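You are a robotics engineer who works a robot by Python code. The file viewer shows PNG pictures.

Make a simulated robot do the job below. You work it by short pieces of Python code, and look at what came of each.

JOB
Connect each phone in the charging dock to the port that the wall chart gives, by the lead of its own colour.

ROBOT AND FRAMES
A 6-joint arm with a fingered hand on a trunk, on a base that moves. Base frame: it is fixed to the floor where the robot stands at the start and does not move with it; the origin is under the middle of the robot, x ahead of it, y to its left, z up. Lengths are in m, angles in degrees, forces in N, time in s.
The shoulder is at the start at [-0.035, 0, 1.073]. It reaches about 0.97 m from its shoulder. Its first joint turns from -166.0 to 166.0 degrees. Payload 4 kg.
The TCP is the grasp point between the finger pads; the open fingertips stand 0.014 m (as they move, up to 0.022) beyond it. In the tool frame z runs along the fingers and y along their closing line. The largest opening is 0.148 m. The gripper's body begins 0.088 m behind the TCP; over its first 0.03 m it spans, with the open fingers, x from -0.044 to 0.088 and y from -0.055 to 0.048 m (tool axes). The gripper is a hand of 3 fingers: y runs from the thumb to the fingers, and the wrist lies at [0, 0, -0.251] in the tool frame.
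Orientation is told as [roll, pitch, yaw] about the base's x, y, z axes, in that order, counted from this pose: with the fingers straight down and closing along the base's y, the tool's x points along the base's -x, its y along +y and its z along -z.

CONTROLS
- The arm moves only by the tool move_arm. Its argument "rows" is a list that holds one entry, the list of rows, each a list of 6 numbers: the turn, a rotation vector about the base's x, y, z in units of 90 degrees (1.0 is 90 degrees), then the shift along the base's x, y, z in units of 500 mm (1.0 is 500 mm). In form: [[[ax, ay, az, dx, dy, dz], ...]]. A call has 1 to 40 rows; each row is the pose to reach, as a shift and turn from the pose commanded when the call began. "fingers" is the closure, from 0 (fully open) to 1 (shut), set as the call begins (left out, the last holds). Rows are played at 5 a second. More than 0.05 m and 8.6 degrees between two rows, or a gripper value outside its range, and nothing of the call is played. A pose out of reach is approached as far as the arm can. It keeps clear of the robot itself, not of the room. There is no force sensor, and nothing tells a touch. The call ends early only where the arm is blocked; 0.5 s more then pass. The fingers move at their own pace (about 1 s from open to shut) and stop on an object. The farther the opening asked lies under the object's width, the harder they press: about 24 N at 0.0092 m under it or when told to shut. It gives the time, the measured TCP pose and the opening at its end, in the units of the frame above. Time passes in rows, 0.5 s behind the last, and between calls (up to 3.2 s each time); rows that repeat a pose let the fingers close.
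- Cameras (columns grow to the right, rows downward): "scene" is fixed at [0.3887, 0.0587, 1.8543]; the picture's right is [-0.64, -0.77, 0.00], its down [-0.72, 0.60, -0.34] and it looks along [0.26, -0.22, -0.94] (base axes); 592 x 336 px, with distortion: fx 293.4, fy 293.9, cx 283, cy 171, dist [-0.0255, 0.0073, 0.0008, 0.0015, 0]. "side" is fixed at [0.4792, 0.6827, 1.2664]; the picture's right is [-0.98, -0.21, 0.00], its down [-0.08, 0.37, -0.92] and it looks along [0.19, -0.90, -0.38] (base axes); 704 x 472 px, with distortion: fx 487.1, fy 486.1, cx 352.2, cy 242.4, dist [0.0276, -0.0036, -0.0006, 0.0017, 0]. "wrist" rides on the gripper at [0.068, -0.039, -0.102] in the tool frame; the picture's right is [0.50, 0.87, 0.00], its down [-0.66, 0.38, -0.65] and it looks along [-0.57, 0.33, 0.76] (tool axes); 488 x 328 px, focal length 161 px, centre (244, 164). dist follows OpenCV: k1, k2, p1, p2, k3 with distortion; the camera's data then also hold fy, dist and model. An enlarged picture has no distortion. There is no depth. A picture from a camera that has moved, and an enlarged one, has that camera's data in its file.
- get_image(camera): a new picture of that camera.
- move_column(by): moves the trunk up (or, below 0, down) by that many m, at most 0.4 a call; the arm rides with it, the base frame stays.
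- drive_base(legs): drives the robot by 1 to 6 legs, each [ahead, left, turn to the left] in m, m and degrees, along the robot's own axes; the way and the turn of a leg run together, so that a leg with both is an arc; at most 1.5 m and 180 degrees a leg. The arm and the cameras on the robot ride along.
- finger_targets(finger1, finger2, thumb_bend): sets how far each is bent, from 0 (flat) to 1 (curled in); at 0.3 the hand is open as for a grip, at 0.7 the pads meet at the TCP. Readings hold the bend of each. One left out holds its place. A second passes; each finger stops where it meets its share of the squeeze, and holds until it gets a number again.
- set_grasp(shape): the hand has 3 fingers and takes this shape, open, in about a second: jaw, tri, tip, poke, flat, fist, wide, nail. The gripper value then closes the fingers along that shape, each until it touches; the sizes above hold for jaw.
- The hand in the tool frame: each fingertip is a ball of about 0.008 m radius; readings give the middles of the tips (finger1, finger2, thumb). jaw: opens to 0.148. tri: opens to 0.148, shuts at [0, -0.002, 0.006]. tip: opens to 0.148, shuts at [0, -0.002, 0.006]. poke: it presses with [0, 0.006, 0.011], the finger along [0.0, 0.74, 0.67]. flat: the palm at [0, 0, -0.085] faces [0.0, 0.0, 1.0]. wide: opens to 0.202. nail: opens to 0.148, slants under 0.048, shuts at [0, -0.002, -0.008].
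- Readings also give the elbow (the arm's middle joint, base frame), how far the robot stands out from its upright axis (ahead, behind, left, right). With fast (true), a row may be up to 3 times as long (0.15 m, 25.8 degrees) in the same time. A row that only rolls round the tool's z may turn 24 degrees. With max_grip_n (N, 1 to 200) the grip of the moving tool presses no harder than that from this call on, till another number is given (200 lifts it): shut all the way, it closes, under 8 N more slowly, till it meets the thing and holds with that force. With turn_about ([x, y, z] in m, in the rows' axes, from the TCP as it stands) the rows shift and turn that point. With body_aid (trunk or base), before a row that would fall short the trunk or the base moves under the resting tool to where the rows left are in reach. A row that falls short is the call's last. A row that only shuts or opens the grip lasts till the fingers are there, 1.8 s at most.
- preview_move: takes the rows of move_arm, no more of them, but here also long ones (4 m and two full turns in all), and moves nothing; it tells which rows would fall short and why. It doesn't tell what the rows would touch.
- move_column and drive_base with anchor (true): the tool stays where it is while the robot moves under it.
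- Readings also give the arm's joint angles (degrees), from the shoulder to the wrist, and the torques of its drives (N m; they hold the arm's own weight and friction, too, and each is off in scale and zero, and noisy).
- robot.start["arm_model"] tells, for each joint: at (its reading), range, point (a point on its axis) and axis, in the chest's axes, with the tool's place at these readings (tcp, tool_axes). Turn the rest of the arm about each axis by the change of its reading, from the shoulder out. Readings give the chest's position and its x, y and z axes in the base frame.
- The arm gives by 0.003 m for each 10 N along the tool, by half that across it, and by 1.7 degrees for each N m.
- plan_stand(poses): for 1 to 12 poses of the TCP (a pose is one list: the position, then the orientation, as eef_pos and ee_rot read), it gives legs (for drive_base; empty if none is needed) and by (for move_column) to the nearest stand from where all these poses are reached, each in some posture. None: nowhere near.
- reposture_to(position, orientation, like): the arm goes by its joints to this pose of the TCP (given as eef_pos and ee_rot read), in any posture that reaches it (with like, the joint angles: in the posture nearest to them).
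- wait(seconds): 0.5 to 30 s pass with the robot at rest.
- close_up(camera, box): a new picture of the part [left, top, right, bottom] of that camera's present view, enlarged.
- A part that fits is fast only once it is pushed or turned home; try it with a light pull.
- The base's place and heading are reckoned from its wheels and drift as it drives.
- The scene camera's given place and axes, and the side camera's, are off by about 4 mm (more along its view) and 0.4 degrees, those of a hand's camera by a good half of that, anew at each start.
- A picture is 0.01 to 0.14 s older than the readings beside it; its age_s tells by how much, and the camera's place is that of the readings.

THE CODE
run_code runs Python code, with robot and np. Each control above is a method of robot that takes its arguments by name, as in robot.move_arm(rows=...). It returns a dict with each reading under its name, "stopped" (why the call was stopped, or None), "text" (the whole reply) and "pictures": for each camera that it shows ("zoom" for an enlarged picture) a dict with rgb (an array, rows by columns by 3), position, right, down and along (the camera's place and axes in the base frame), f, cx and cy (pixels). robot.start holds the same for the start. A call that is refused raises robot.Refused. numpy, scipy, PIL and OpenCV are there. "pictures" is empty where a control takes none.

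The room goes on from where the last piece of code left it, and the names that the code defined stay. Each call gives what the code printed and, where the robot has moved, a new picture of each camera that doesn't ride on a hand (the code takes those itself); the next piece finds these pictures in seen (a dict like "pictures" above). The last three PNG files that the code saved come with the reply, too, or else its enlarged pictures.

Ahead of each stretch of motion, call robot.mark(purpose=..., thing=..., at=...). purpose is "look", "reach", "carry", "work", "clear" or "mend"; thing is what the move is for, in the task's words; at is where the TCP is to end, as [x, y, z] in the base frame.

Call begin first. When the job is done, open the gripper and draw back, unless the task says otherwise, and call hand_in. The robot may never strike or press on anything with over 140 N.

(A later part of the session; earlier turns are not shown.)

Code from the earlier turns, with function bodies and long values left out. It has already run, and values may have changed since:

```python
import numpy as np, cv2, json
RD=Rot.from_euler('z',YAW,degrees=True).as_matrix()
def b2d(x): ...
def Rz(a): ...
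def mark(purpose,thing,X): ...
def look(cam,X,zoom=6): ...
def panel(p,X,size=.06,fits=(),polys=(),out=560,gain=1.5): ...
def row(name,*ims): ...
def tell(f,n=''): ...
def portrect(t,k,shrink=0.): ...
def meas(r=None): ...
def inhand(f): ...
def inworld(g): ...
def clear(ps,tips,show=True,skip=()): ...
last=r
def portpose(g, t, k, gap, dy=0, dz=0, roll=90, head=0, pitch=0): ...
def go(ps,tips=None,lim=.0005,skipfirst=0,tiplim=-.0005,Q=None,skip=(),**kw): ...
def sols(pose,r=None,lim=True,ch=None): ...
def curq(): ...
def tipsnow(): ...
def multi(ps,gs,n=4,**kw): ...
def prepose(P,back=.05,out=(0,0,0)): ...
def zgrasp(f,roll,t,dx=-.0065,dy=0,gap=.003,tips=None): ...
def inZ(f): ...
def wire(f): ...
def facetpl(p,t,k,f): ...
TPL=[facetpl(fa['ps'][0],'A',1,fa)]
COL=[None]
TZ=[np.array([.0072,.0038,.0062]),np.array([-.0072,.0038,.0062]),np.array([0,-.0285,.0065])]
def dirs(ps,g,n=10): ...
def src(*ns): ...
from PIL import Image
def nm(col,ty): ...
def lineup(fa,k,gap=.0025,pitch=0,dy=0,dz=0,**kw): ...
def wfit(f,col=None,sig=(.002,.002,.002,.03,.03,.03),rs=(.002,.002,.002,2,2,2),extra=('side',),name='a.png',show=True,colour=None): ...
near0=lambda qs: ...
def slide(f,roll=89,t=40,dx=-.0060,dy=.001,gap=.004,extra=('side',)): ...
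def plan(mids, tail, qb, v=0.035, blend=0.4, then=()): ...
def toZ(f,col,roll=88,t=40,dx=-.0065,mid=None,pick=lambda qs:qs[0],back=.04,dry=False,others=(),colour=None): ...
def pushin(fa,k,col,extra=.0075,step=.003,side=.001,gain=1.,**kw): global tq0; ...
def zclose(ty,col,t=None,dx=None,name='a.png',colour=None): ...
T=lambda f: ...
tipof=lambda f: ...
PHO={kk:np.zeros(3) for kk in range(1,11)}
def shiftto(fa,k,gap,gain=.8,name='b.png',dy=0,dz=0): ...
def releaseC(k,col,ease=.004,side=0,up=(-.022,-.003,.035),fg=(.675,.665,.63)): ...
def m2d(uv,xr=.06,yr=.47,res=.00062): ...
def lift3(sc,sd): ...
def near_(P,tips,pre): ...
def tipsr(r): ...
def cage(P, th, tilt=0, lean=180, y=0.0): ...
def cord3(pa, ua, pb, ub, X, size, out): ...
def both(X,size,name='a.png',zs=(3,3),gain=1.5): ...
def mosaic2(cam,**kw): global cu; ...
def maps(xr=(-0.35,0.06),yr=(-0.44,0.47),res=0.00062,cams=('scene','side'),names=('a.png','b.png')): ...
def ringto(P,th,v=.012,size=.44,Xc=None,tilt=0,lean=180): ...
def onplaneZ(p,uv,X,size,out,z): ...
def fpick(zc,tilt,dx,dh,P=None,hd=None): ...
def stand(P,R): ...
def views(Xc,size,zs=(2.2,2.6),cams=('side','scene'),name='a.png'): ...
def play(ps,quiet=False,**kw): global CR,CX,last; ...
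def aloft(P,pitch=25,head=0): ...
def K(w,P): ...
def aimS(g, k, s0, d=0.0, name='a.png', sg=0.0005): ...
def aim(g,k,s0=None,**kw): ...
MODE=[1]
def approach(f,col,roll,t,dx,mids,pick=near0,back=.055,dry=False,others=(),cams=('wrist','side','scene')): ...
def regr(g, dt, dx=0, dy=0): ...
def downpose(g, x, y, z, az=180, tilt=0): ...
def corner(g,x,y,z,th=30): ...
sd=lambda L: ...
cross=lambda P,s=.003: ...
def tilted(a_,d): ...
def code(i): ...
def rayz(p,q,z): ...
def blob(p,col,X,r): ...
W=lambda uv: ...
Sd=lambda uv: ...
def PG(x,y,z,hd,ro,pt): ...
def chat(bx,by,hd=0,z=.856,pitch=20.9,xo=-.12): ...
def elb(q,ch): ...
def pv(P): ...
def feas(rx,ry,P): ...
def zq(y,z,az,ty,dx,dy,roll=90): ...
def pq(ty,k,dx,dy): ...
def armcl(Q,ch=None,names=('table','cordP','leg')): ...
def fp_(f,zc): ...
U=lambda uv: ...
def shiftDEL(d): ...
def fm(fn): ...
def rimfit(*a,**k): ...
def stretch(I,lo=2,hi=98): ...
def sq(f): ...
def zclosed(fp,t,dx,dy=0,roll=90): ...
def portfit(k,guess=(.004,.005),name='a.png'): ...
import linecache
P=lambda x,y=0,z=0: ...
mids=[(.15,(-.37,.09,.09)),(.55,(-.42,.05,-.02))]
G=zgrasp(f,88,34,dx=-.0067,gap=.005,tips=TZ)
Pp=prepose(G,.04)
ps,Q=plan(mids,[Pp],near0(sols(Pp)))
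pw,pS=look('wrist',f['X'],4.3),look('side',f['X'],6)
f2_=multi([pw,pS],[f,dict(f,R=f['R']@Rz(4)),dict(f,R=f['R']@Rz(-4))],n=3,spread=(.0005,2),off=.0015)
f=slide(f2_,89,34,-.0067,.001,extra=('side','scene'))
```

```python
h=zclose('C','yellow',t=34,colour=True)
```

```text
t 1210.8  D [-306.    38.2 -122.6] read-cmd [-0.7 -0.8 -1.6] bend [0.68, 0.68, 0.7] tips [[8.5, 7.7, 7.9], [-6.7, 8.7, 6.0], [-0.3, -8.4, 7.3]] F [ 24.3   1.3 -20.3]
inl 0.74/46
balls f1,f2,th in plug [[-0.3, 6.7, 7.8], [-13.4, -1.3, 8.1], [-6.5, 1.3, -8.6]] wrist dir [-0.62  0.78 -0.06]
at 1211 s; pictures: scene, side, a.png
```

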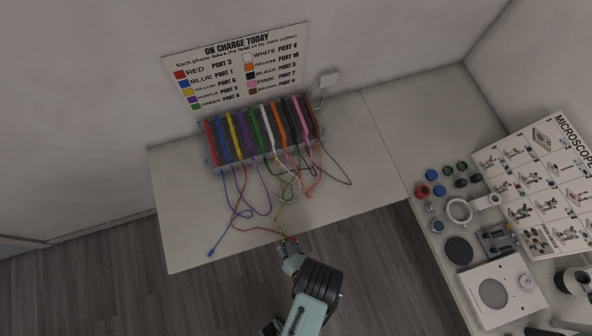

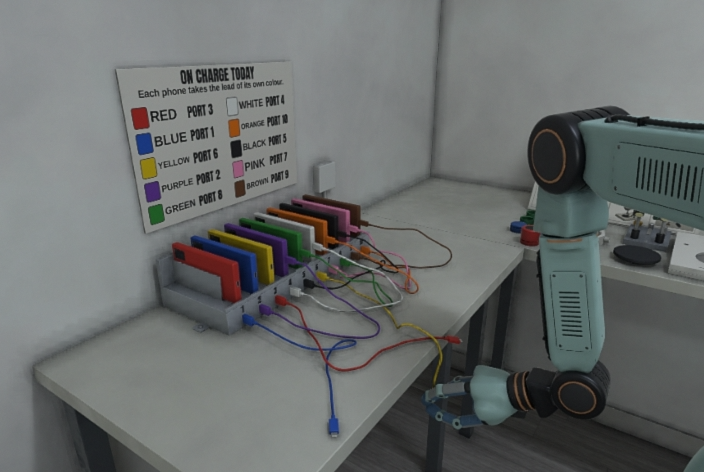

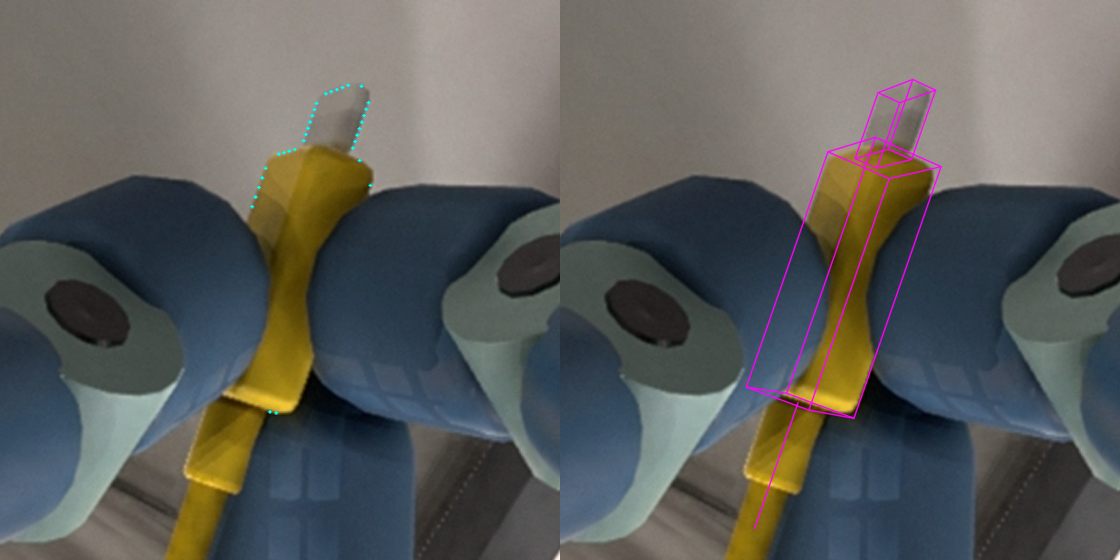

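```python
g=inhand(h);MODE[0]=1;k=3;Pin=portpose(g,'C',k,.007,dz=.001,pitch=-1);print([q.round() for q in sols(Pin)],curq().round());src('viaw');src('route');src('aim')
mids=[(.05,(-.375,.055,-.05)),(.38,(-.35,.07,.08)),(.75,(-.22,.09,.16)),(.95,(-.12,.105,.14))]
ps,Q=plan(mids,[(Pin[0]+RD@[-.025,0,.008],Pin[1]),Pin],near0(sols(Pin)));clear(ps,tipsnow());print(Q.round().astype(int).tolist());dirs(ps,g,8)
clear([portpose(g,'C',k,-.0064)],tipsnow())
```

```text
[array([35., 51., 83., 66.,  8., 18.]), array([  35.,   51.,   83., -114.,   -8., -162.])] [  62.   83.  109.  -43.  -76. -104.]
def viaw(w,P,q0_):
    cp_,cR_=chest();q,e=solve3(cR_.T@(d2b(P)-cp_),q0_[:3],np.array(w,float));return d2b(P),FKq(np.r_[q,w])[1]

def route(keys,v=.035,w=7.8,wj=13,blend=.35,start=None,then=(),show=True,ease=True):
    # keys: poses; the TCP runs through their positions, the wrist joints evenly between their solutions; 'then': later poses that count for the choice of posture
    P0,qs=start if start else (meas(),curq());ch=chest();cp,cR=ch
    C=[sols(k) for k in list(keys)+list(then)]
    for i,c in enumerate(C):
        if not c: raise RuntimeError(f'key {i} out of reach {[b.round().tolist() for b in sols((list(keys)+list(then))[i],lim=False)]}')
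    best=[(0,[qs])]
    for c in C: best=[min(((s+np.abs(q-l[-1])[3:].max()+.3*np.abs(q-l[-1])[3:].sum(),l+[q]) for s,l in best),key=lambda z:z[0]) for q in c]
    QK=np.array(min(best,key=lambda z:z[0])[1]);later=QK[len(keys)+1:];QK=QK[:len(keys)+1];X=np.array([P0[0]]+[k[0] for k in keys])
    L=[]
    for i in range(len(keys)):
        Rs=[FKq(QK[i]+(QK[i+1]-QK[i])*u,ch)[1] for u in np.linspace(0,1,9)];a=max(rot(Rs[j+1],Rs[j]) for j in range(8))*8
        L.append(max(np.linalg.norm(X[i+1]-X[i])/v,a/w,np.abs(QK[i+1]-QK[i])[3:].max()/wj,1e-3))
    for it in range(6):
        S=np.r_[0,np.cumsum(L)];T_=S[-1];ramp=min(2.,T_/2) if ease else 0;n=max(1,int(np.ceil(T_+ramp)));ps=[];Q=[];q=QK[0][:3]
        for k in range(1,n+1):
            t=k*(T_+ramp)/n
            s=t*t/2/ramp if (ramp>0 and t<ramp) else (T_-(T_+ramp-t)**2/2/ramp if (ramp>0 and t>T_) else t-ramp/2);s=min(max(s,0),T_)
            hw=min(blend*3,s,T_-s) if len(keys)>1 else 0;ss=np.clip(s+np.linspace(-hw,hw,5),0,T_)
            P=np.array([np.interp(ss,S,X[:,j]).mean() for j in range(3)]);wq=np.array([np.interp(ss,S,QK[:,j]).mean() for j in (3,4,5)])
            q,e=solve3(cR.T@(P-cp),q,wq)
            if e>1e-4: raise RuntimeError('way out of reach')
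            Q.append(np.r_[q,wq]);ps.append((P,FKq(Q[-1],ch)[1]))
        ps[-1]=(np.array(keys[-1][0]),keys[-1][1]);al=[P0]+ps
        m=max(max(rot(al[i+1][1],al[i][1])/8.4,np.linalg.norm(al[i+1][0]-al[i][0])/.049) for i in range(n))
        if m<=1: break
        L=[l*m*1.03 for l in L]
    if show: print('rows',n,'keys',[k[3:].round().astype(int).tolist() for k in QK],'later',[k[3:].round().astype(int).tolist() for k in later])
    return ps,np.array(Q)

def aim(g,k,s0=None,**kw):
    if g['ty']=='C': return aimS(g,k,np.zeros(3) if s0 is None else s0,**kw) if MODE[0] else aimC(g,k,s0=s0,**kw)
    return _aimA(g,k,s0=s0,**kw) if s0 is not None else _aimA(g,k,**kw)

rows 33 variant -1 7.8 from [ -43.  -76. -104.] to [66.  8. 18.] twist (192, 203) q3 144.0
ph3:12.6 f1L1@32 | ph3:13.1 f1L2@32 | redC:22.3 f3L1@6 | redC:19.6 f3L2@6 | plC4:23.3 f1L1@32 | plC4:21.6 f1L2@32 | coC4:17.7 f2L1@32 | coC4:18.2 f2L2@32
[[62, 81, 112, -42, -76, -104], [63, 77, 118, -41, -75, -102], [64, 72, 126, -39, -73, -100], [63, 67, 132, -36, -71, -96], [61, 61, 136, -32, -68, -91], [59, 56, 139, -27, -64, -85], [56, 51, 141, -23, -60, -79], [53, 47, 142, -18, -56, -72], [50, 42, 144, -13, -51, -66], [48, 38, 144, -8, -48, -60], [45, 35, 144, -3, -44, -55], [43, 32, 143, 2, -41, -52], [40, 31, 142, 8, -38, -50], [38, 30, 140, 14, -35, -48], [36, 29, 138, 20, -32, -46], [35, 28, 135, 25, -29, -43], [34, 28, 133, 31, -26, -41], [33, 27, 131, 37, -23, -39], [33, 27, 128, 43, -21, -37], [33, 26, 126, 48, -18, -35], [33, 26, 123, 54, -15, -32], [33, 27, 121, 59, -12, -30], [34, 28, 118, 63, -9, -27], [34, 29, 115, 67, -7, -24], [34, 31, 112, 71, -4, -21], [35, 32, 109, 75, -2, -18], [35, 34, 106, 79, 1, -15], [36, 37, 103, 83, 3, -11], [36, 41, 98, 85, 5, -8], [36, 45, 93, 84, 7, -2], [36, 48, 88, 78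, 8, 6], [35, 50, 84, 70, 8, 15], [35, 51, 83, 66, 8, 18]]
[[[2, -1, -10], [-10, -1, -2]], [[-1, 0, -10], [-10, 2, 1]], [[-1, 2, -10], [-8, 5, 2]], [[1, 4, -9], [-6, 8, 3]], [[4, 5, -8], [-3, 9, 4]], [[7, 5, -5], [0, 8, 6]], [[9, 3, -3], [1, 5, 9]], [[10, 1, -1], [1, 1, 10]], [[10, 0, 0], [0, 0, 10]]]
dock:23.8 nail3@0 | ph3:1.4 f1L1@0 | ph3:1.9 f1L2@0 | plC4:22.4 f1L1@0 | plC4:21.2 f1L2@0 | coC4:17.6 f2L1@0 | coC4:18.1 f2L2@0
at 1211 s; pictures: scene, side
```

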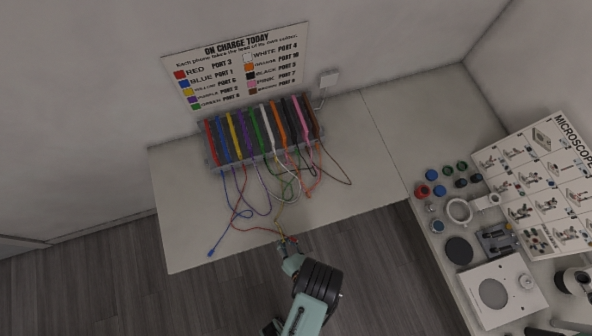

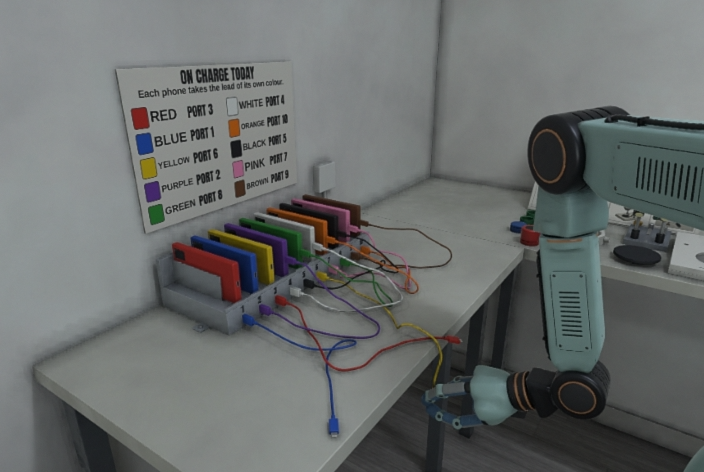

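```python
mark('carry',nm('yellow','C'),Pin[0]);go(ps,Q=Q,lim=-.001,tiplim=-.001);COL[0]='yellow';fa=aimS(inworld(g),k,np.zeros(3))
```

```text
ph3:12.6 f1L1@32 | ph3:13.1 f1L2@32 | redC:22.3 f3L1@6 | redC:19.6 f3L2@6 | plC4:23.3 f1L1@32 | plC4:21.6 f1L2@32 | coC4:17.7 f2L1@32 | coC4:18.2 f2L2@32
t 1217.7  D [-30.1 105.7  93.5] read-cmd [-0.9 -1.  -2.3] bend [0.69, 0.69, 0.69] tips [[7.7, 5.8, 7.1], [-8.1, 6.4, 5.8], [0.3, -10.7, 6.6]] F [0.  5.1 1.2]
  rim [-1.9  1.3 -1.1] 0.21 72 hole [-1.7  2.8 -1.6] 0.2 inl 0.26
 pos mm [-20.3 106.7  85.2] head,pitch,roll [ 1.1 -2.4 89.4] sd [0.21 0.46 0.2  1.9  1.   2.65] inl 0.26/47
tip-port [-8.4   1.95 -0.17]
balls f1,f2,th in plug [[-2.1, 6.3, 6.2], [-15.0, -2.8, 5.8], [-6.6, 1.8, -10.7]] wrist dir [-0.64  0.77 -0.06]
at 1218 s; pictures: scene, side, a.png
```

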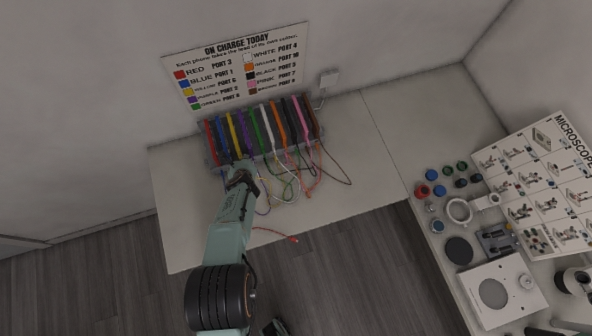

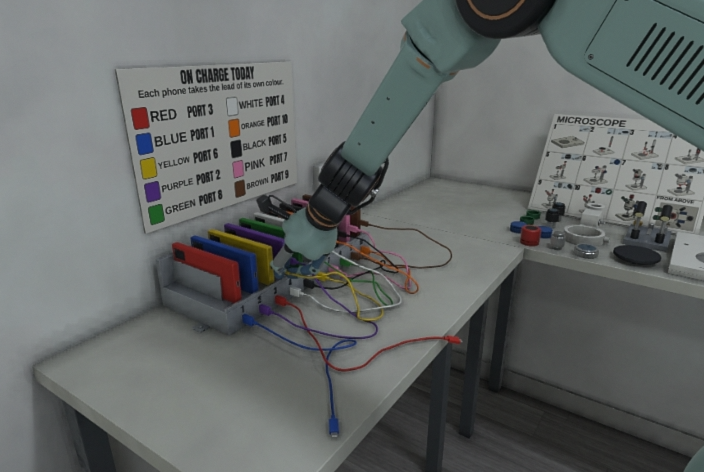

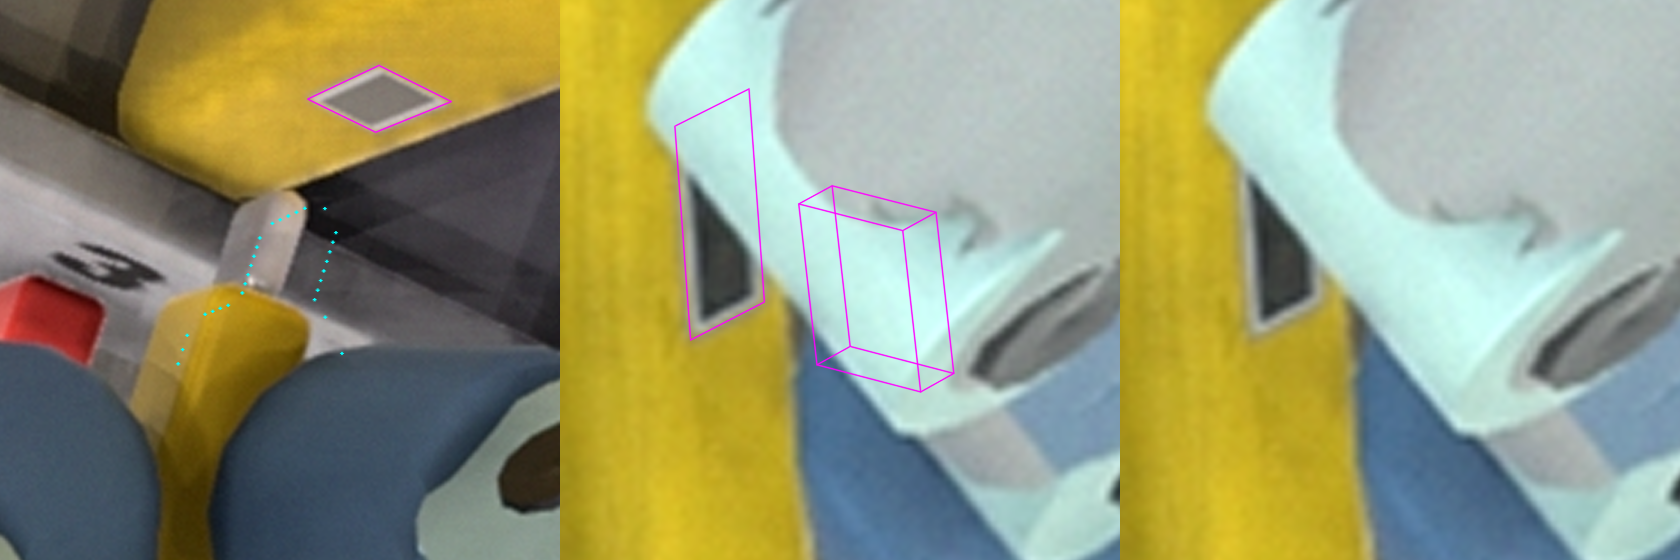

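```python
idx=[i for i in range(600,790) if 'code%d'%i in linecache.cache and ('aimS(' in code(i) or 'pushin(' in code(i) or 'releaseC(' in code(i) or 'gapnow(' in code(i))];print(idx)
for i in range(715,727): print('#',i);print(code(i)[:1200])
g2=dict(g,X=g['X']+np.array([0,-.0022,0]));gw=inworld(g2);p=look('wrist',gw['X'],4.6)
h=multi([p],[gw]+[dict(gw,X=gw['X']+gw['R']@np.array([a,b,0])) for a in (-.001,.001) for b in (-.001,.001)],n=3,spread=(.0006,3),sig=(.0015,.0015,.0007,.1,.1,.1));tell(h);inZ(h)
row('a.png',panel(p,h['X'],.05,[h],out=560,gain=1.7),panel(p,h['X'],.05,[],wire(h),out=560,gain=1.7),panel(look('scene',h['X'],6),h['X'],.1,out=560,gain=1.6))
```

```text
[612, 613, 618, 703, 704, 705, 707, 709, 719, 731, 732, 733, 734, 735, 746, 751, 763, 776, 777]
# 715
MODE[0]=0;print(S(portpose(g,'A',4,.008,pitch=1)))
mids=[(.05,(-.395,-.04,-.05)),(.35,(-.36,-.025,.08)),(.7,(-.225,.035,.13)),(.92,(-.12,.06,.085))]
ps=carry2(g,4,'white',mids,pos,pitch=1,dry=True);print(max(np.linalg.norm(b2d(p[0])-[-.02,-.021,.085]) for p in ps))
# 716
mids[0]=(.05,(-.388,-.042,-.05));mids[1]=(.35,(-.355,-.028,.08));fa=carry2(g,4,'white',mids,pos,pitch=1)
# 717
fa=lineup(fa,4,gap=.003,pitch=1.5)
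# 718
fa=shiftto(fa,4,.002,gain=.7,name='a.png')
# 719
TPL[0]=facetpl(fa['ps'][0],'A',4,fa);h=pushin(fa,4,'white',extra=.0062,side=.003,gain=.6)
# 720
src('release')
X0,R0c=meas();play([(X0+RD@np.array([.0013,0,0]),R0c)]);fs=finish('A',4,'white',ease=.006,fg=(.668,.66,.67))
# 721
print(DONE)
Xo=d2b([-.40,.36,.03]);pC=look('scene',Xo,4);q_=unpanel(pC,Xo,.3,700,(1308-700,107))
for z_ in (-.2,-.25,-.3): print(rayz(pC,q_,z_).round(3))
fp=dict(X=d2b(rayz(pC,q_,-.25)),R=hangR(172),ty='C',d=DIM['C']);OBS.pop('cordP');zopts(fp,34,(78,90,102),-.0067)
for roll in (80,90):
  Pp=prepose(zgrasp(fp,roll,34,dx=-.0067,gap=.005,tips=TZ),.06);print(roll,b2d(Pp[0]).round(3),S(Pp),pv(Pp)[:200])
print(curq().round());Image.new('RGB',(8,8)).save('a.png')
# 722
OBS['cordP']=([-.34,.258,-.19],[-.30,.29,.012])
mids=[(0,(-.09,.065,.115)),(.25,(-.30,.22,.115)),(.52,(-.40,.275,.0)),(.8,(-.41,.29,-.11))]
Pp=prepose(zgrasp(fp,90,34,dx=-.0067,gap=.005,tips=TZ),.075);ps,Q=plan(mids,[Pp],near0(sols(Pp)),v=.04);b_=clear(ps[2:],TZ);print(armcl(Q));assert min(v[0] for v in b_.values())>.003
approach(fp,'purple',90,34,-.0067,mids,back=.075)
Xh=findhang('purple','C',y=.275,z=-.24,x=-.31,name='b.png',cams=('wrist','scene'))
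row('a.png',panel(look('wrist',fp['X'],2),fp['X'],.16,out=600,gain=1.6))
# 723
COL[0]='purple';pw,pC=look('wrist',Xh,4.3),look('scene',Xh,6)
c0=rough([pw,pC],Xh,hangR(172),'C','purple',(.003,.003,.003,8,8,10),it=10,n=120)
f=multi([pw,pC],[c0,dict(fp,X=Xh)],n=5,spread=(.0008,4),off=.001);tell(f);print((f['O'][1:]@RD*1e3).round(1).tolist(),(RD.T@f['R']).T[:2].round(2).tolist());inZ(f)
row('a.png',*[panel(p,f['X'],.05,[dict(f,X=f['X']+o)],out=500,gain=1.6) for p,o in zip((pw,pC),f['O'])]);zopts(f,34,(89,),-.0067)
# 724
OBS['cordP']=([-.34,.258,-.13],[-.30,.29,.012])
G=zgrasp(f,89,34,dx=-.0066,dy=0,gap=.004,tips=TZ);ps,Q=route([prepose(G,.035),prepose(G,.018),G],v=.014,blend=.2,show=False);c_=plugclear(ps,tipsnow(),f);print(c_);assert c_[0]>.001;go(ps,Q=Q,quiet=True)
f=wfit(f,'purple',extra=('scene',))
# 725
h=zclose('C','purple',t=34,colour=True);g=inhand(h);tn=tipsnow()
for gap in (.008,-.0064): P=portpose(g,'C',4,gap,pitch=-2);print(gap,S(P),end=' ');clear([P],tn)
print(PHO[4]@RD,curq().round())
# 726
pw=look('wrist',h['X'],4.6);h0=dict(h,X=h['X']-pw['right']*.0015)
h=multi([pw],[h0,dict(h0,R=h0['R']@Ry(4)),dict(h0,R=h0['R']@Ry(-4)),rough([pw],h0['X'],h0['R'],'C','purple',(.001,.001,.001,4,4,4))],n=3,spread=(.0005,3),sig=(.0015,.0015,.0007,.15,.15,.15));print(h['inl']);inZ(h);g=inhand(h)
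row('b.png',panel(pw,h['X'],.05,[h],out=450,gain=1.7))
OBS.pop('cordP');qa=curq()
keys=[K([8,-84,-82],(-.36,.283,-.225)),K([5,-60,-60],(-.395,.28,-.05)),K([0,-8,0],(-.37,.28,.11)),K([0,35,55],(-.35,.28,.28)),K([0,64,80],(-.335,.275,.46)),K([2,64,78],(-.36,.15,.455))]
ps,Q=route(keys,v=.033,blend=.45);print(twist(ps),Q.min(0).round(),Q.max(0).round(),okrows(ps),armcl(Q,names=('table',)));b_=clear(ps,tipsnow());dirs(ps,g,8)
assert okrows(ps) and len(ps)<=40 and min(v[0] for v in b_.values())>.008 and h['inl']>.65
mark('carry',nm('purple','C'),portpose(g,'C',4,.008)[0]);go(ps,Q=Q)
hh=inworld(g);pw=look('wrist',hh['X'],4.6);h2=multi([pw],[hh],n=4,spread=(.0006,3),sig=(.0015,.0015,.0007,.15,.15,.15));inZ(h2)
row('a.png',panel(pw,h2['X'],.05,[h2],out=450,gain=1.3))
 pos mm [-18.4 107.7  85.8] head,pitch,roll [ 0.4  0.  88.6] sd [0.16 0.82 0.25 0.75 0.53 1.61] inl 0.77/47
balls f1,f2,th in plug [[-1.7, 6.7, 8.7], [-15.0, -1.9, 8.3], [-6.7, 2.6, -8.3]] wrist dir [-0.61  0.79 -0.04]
at 1218 s; pictures: a.png
```

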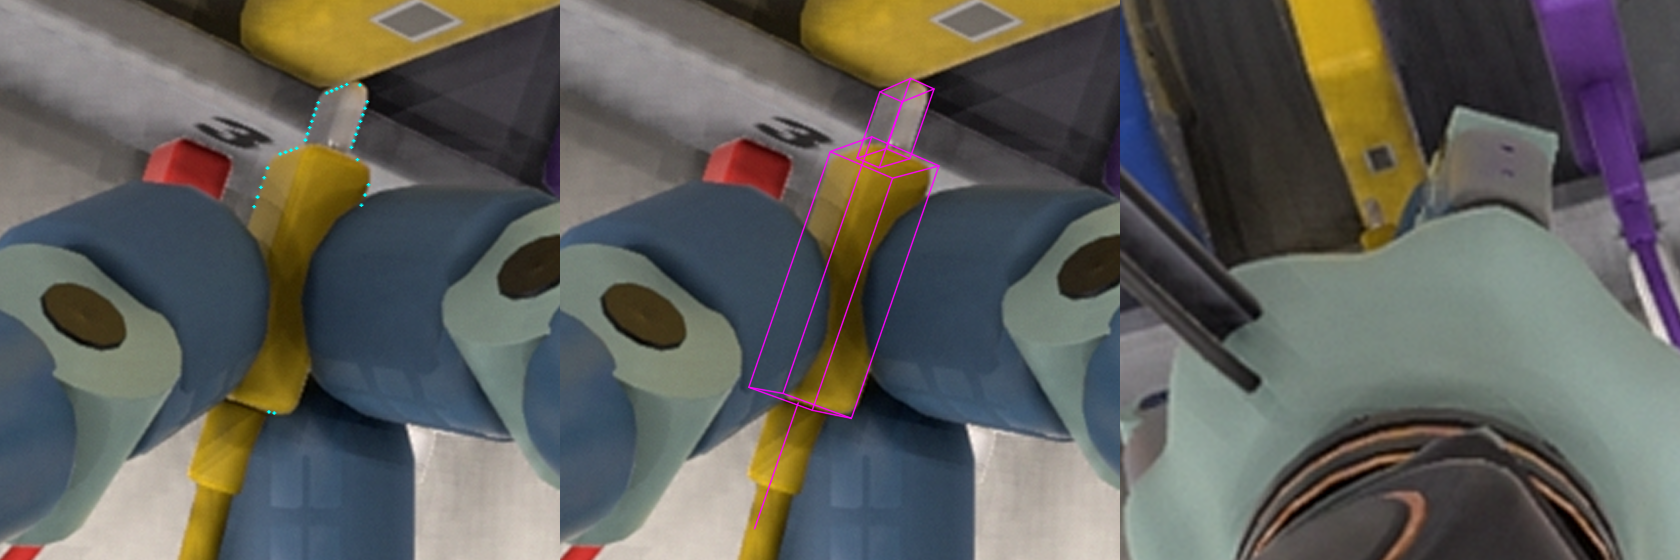

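```python
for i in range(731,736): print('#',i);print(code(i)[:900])
g=inhand(h);fa=aimS(inworld(g),k,RD@np.array([-.0019,.0013,-.0011]));print(PHO[3]@RD)
def scn(fa,k,name='b.png'):
    Xc=tipof(fa);p=look('scene',Xc,6);p=dict(p,position=p['position']-PHO[k]);w_=wire(fa)
    row(name,panel(p,Xc,.035,[],w_[6:12]+[portrect('C',k)],out=560,gain=1.7),panel(p,Xc,.035,out=560,gain=1.7));print((p['position']-Xc)@RD)
scn(fa,k)
```

```text
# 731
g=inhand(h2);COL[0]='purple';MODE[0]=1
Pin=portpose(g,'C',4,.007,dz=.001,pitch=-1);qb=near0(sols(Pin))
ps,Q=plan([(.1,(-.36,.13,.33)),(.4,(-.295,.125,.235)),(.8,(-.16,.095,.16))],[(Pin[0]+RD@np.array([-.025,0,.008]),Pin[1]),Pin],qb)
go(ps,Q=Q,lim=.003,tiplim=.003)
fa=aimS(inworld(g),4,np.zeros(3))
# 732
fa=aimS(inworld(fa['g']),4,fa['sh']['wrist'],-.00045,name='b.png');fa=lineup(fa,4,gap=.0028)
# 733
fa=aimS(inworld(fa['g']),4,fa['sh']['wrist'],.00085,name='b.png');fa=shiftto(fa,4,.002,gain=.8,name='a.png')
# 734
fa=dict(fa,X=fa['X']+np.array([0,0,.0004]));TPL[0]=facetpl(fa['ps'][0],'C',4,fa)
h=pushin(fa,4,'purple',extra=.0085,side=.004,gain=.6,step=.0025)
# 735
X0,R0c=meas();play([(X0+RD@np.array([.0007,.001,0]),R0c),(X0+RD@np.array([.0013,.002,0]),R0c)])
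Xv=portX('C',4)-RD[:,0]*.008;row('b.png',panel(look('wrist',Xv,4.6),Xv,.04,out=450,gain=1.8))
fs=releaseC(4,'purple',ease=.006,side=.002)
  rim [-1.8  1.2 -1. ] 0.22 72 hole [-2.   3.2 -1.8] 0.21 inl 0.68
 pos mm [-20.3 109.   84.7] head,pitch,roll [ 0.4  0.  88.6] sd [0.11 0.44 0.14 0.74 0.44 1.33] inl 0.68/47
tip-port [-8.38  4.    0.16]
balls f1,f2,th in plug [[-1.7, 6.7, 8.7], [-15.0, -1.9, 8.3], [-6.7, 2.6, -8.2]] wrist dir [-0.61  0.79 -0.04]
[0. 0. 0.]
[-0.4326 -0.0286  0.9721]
at 1218 s; pictures: a.png, b.png
```

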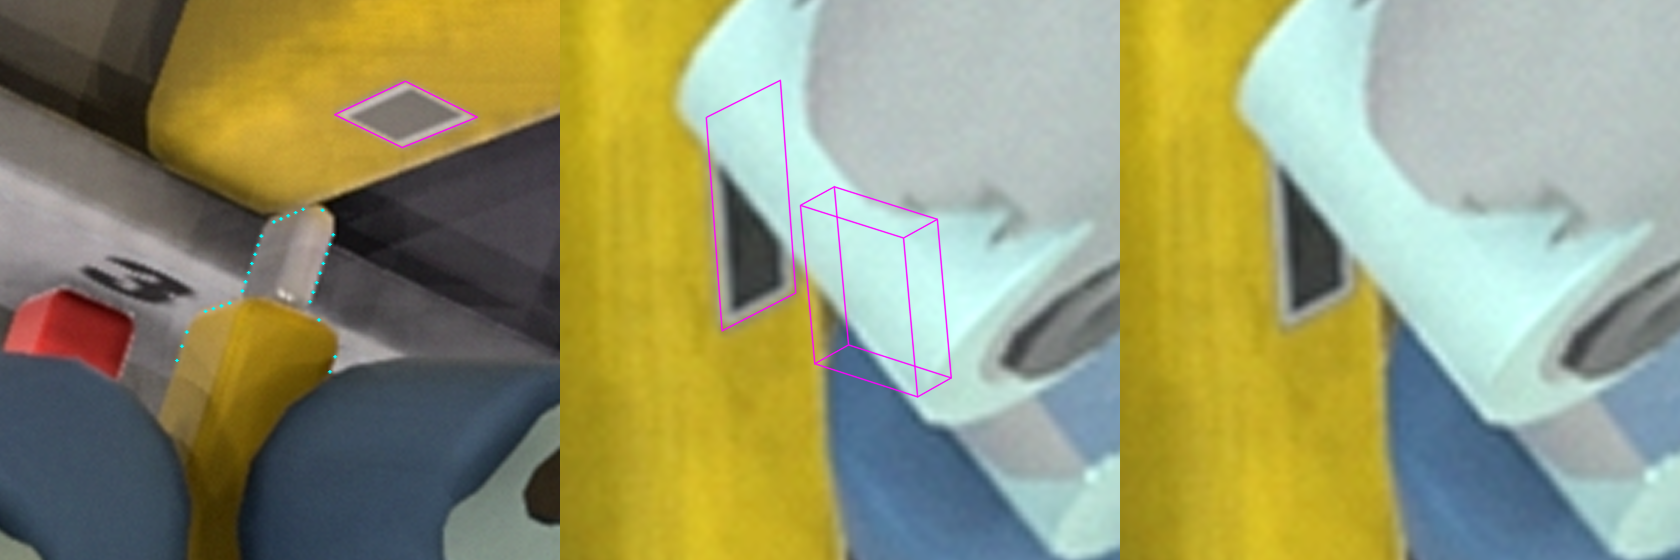

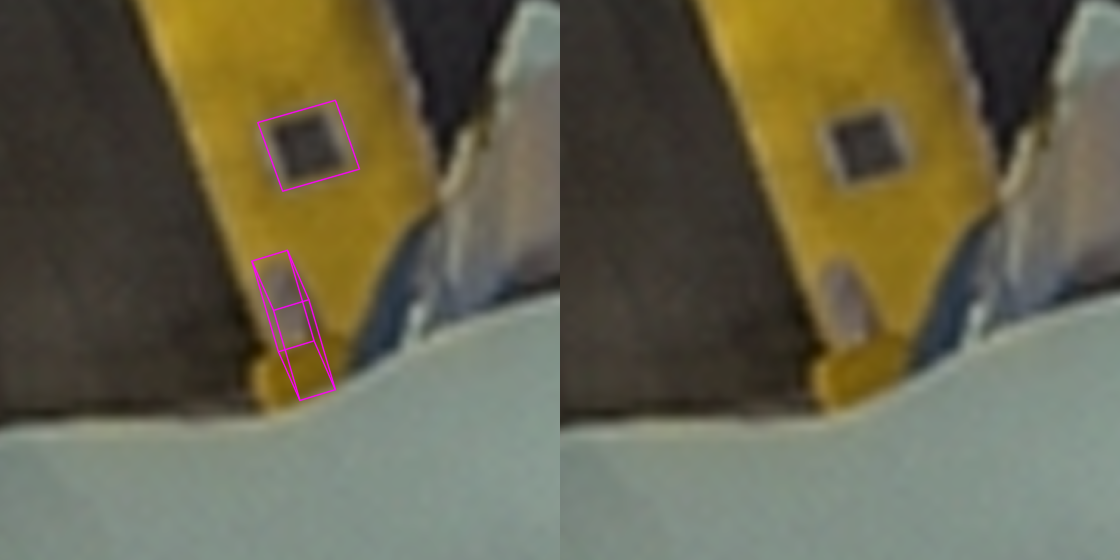

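```python
def sidew(fa,k,name='b.png',size=.04,gain=2.6):
    Xc=tipof(fa)-RD[:,0]*.010;p=look('side',Xc,6);p=dict(p,position=p['position']-PHO[k])
    row(name,panel(p,Xc,size,[],wire(fa)+[portrect('C',k)],out=760,gain=gain),panel(p,Xc,size,out=760,gain=gain));print((p['position']-Xc)@RD)
sidew(fa,k);u=tipof(fa)-fa['ps'][0]['position'];print(u@RD/np.linalg.norm(u))
```

```text
[-0.5717  0.5887  0.3835]
[ 0.2543 -0.2877 -0.9233]
at 1218 s; pictures: b.png
```

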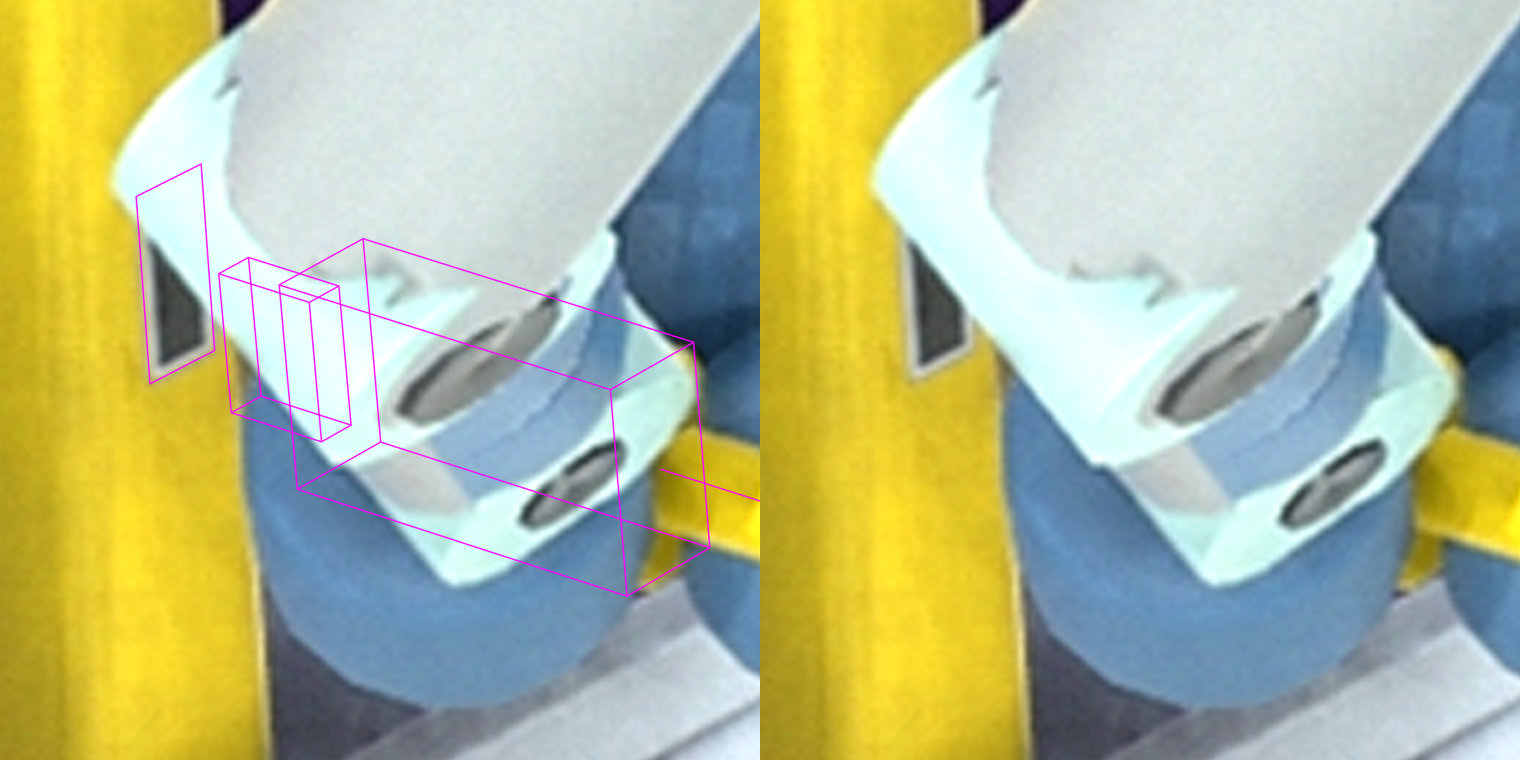

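```python
fa=lineup(fa,k,gap=.003);Image.open('a.png').crop((0,0,560,560)).save('a.png');scn(fa,k,'b.png');sidew(fa,k,'c.png')
```

```text
dock:29.5 nail3@1 | ph3:10.7 f1L1@1 | ph3:11.2 f1L2@1 | plC4:20.0 f1L1@1 | plC4:18.8 f1L2@1 | coC4:13.9 f2L1@1 | coC4:14.4 f2L2@1
  rim [-1.4  0.3 -0.7] 0.21 62 hole [-1.3  4.8 -2. ] 0.25 inl 0.67
 pos mm [-14.2 104.1  84.8] head,pitch,roll [ 0.3  0.8 90.2] sd [0.11 0.44 0.14 0.85 0.46 1.4 ] inl 0.67/48
tip-port [-2.36 -0.91  0.43]
balls f1,f2,th in plug [[-1.8, 7.0, 8.6], [-15.3, -1.4, 8.1], [-6.7, 2.9, -8.4]] wrist dir [-0.6   0.8  -0.05]
[-0.4386 -0.0237  0.9718]
[-0.5777  0.5937  0.3832]
at 1218 s; pictures: scene, side, a.png, b.png, c.png
```

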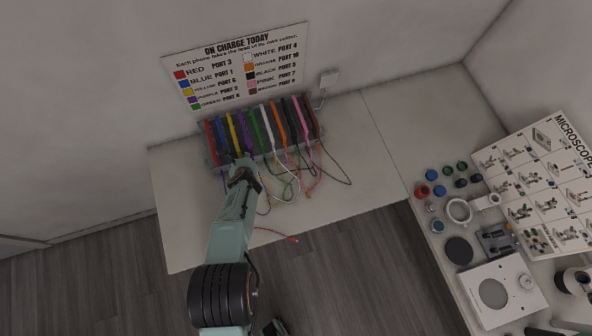

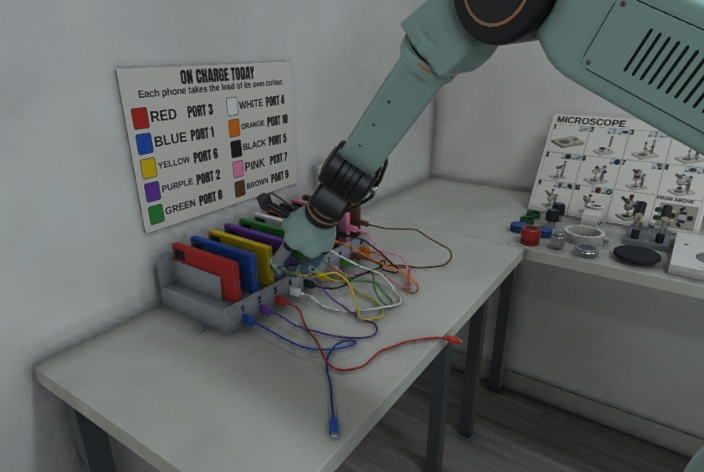

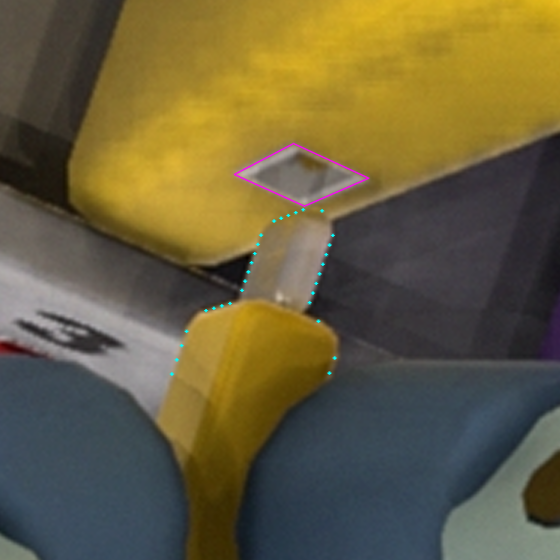

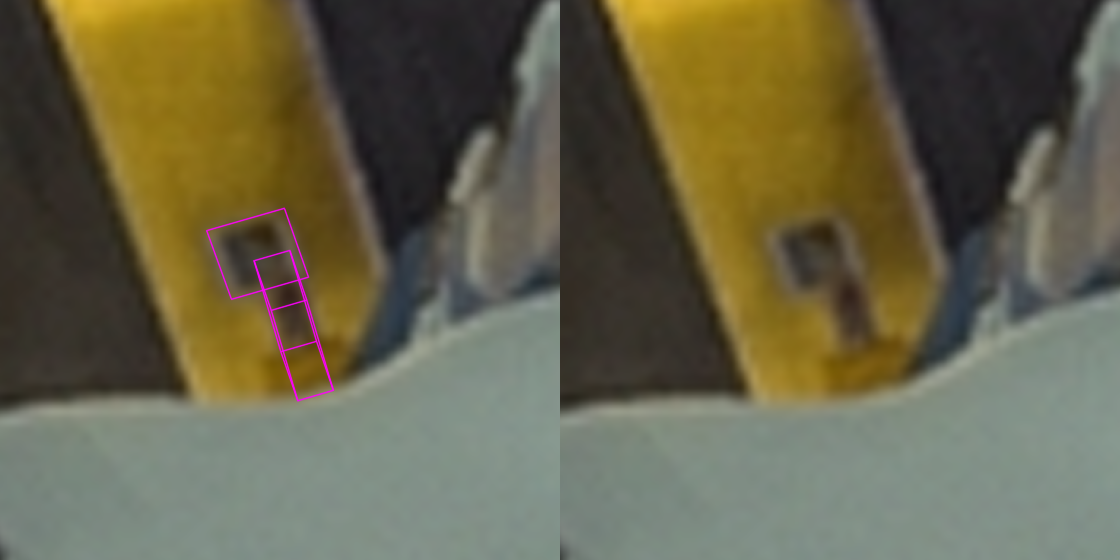

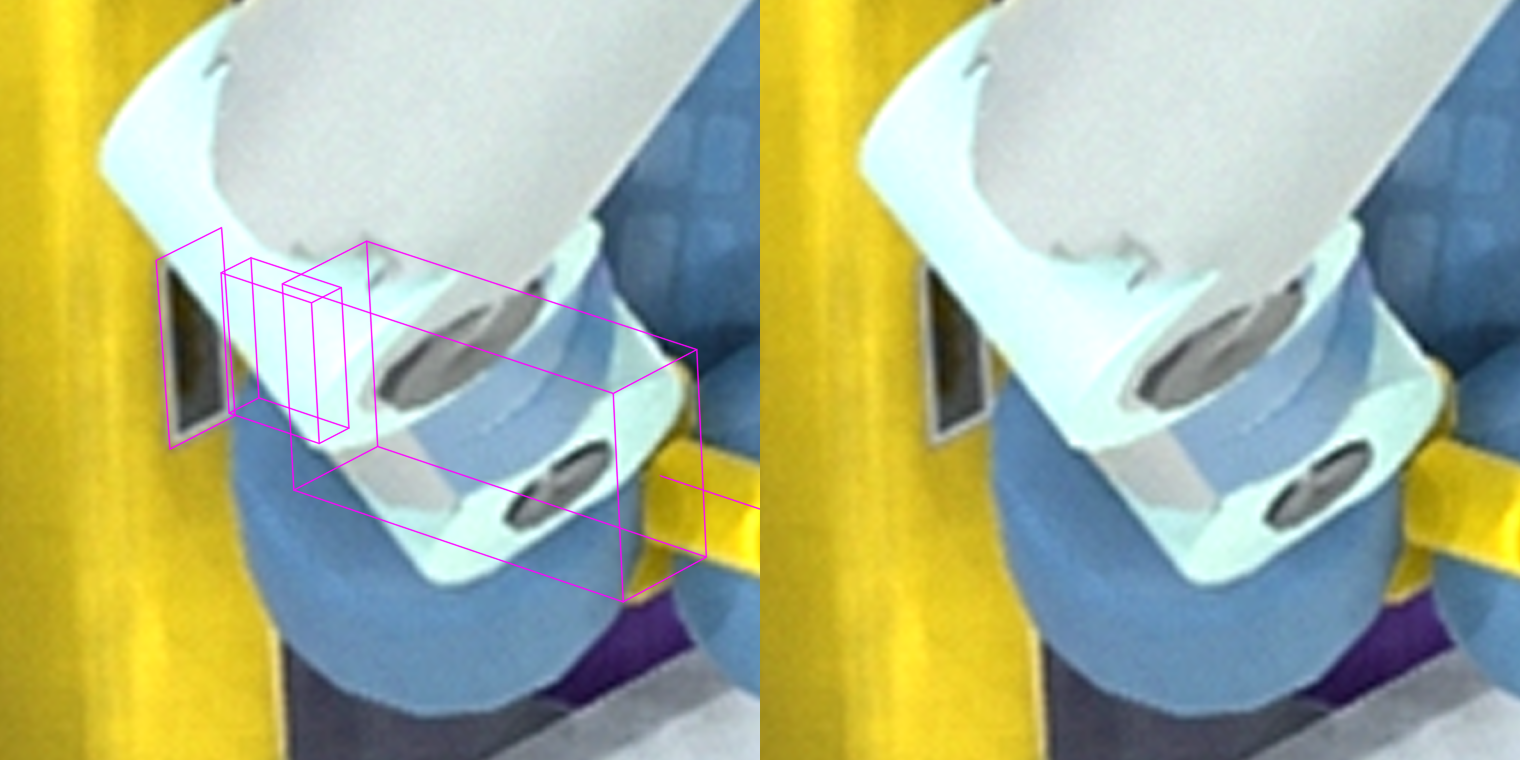

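```python
fa=shiftto(fa,k,.0018,gain=.8,name='a.png',dz=.0004);Image.open('a.png').crop((0,0,560,560)).save('a.png');scn(fa,k,'b.png');sidew(fa,k,'c.png')
```

```text
rim [-1.4  0.2 -0.6] 0.2 51 hole [-0.6  3.2 -1.3] 0.17 inl 0.64
 pos mm [-13.7 104.6  84.5] head,pitch,roll [ 0.5  1.6 89.5] sd [0.12 0.45 0.14 0.83 0.45 1.42] inl 0.64/47
tip-port [-1.83 -0.31  0.44]
balls f1,f2,th in plug [[-1.8, 7.1, 8.6], [-15.4, -1.1, 8.0], [-6.7, 3.4, -8.4]] wrist dir [-0.59  0.81 -0.04]
[-0.4391 -0.0243  0.9718]
[-0.5782  0.5931  0.3832]
at 1219 s; pictures: scene, side, a.png, b.png, c.png
```

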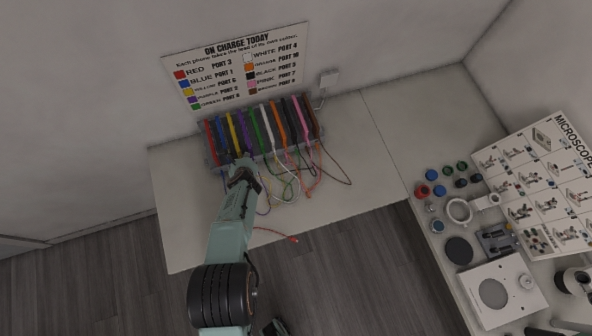

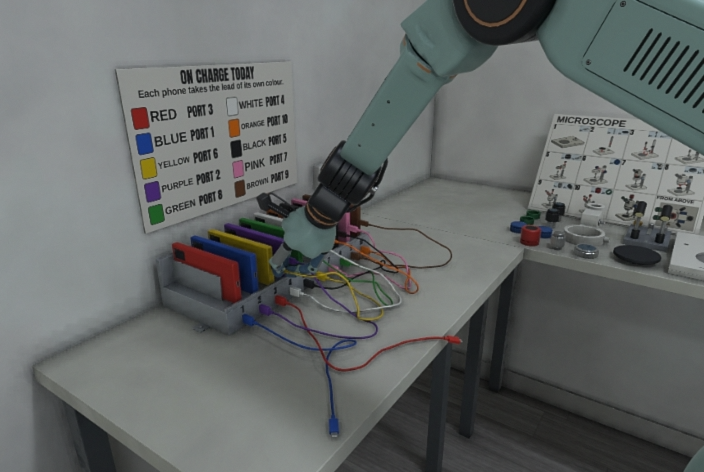

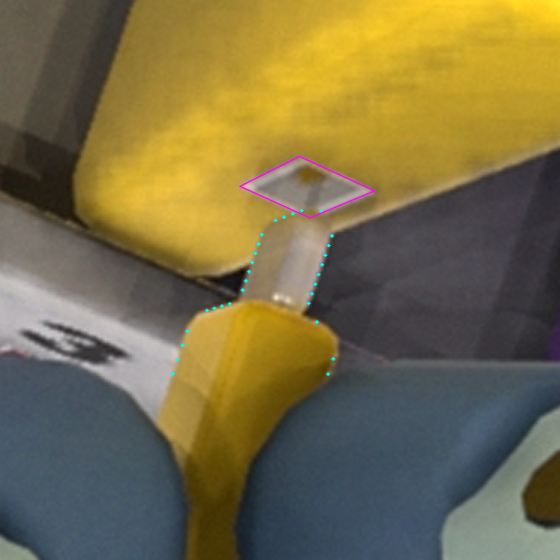

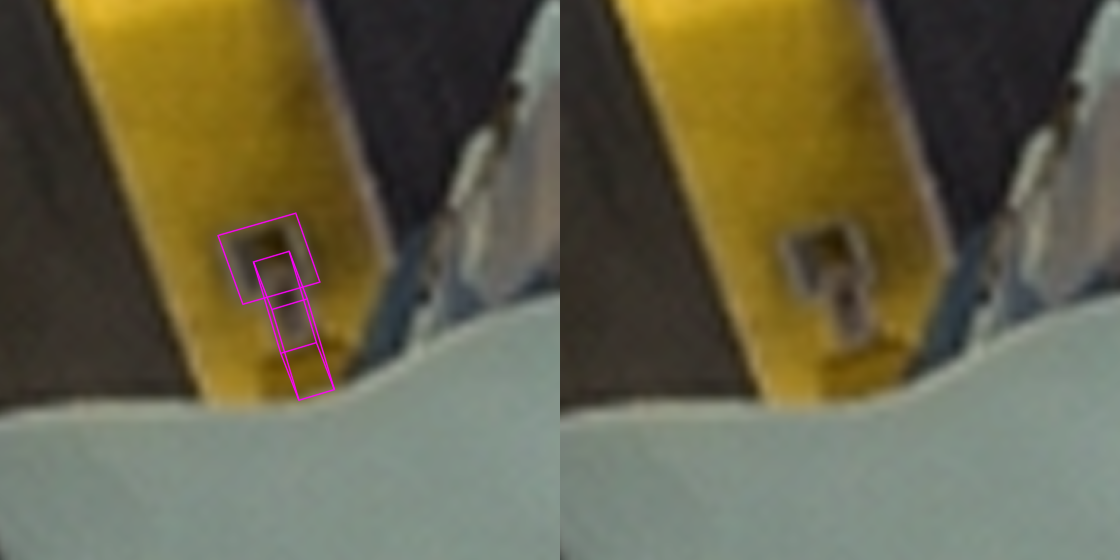

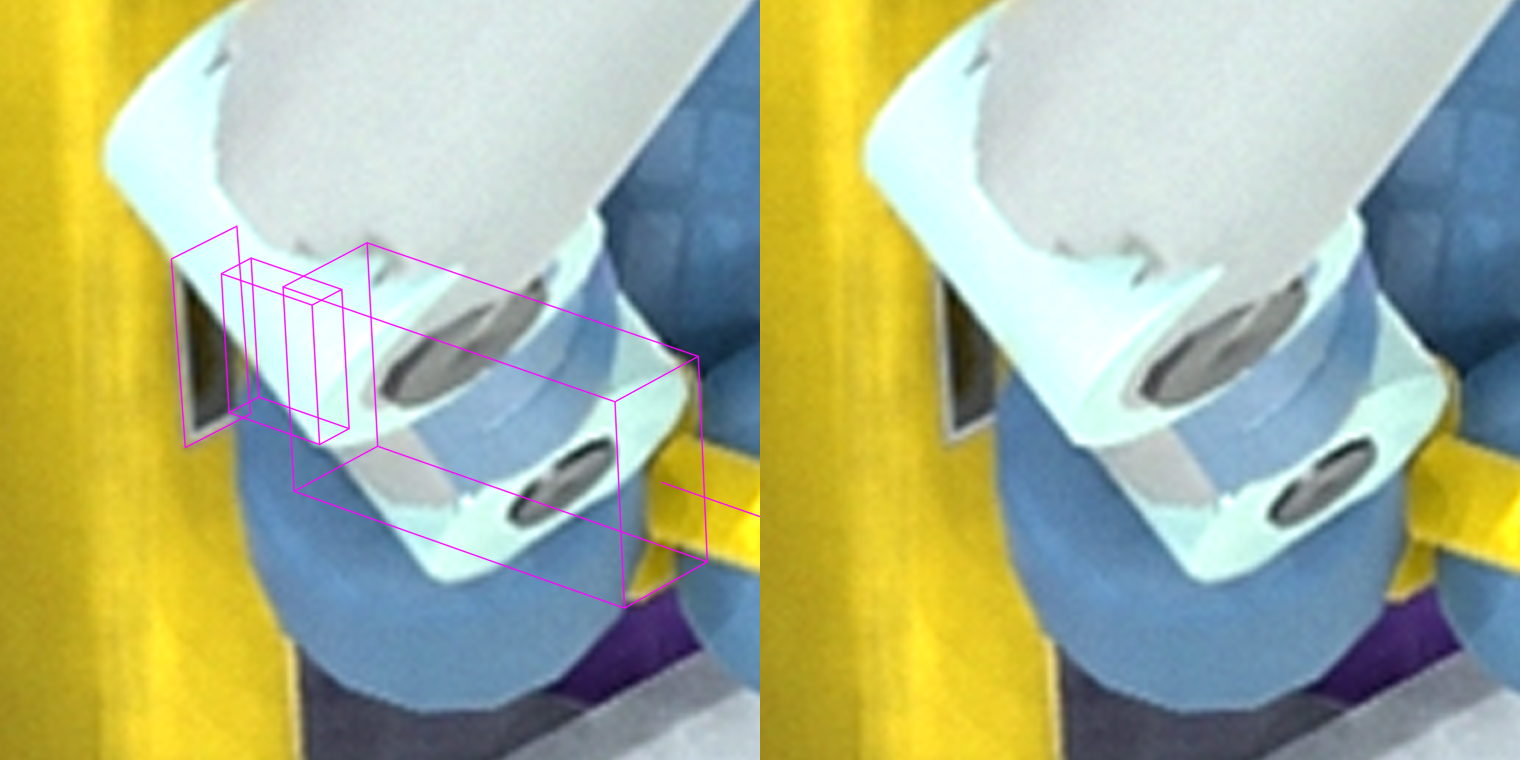

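```python
TPL[0]=facetpl(fa['ps'][0],'C',k,fa);h=pushin(fa,k,'yellow',extra=.0075,side=.004,gain=.7,step=.0025)
```

```text
t 1220.8  D [-8.5 98.7 93. ] read-cmd [-4.1  1.1 -2.4] bend [0.7, 0.68, 0.7] tips [[7.0, 5.2, 5.3], [-8.2, 6.9, 8.0], [0.2, -12.2, 7.8]] F [-9.6  3.  -0.3]
  rim weak 0 0
tip-port [5.5 0.3 0.1] [ 7.2  0.2 90.7] shift [-6.7  0.2 -0.6] inl 0.39/31 rim 0.00/0 best [(4.9, 10, 2.44), (5.4, 10, 2.39), (5.4, 8, 2.34)]
balls f1,f2,th in plug [[-1.7, 7.8, 9.9], [-12.3, -3.6, 9.6], [-2.1, 1.6, -7.8]] wrist dir [-0.6   0.79 -0.13]
balls f1,f2,th in plug [[-1.7, 7.8, 9.9], [-12.3, -3.6, 9.6], [-2.1, 1.6, -7.8]] wrist dir [-0.6   0.79 -0.13]
at 1221 s; pictures: scene, side, a.png
```

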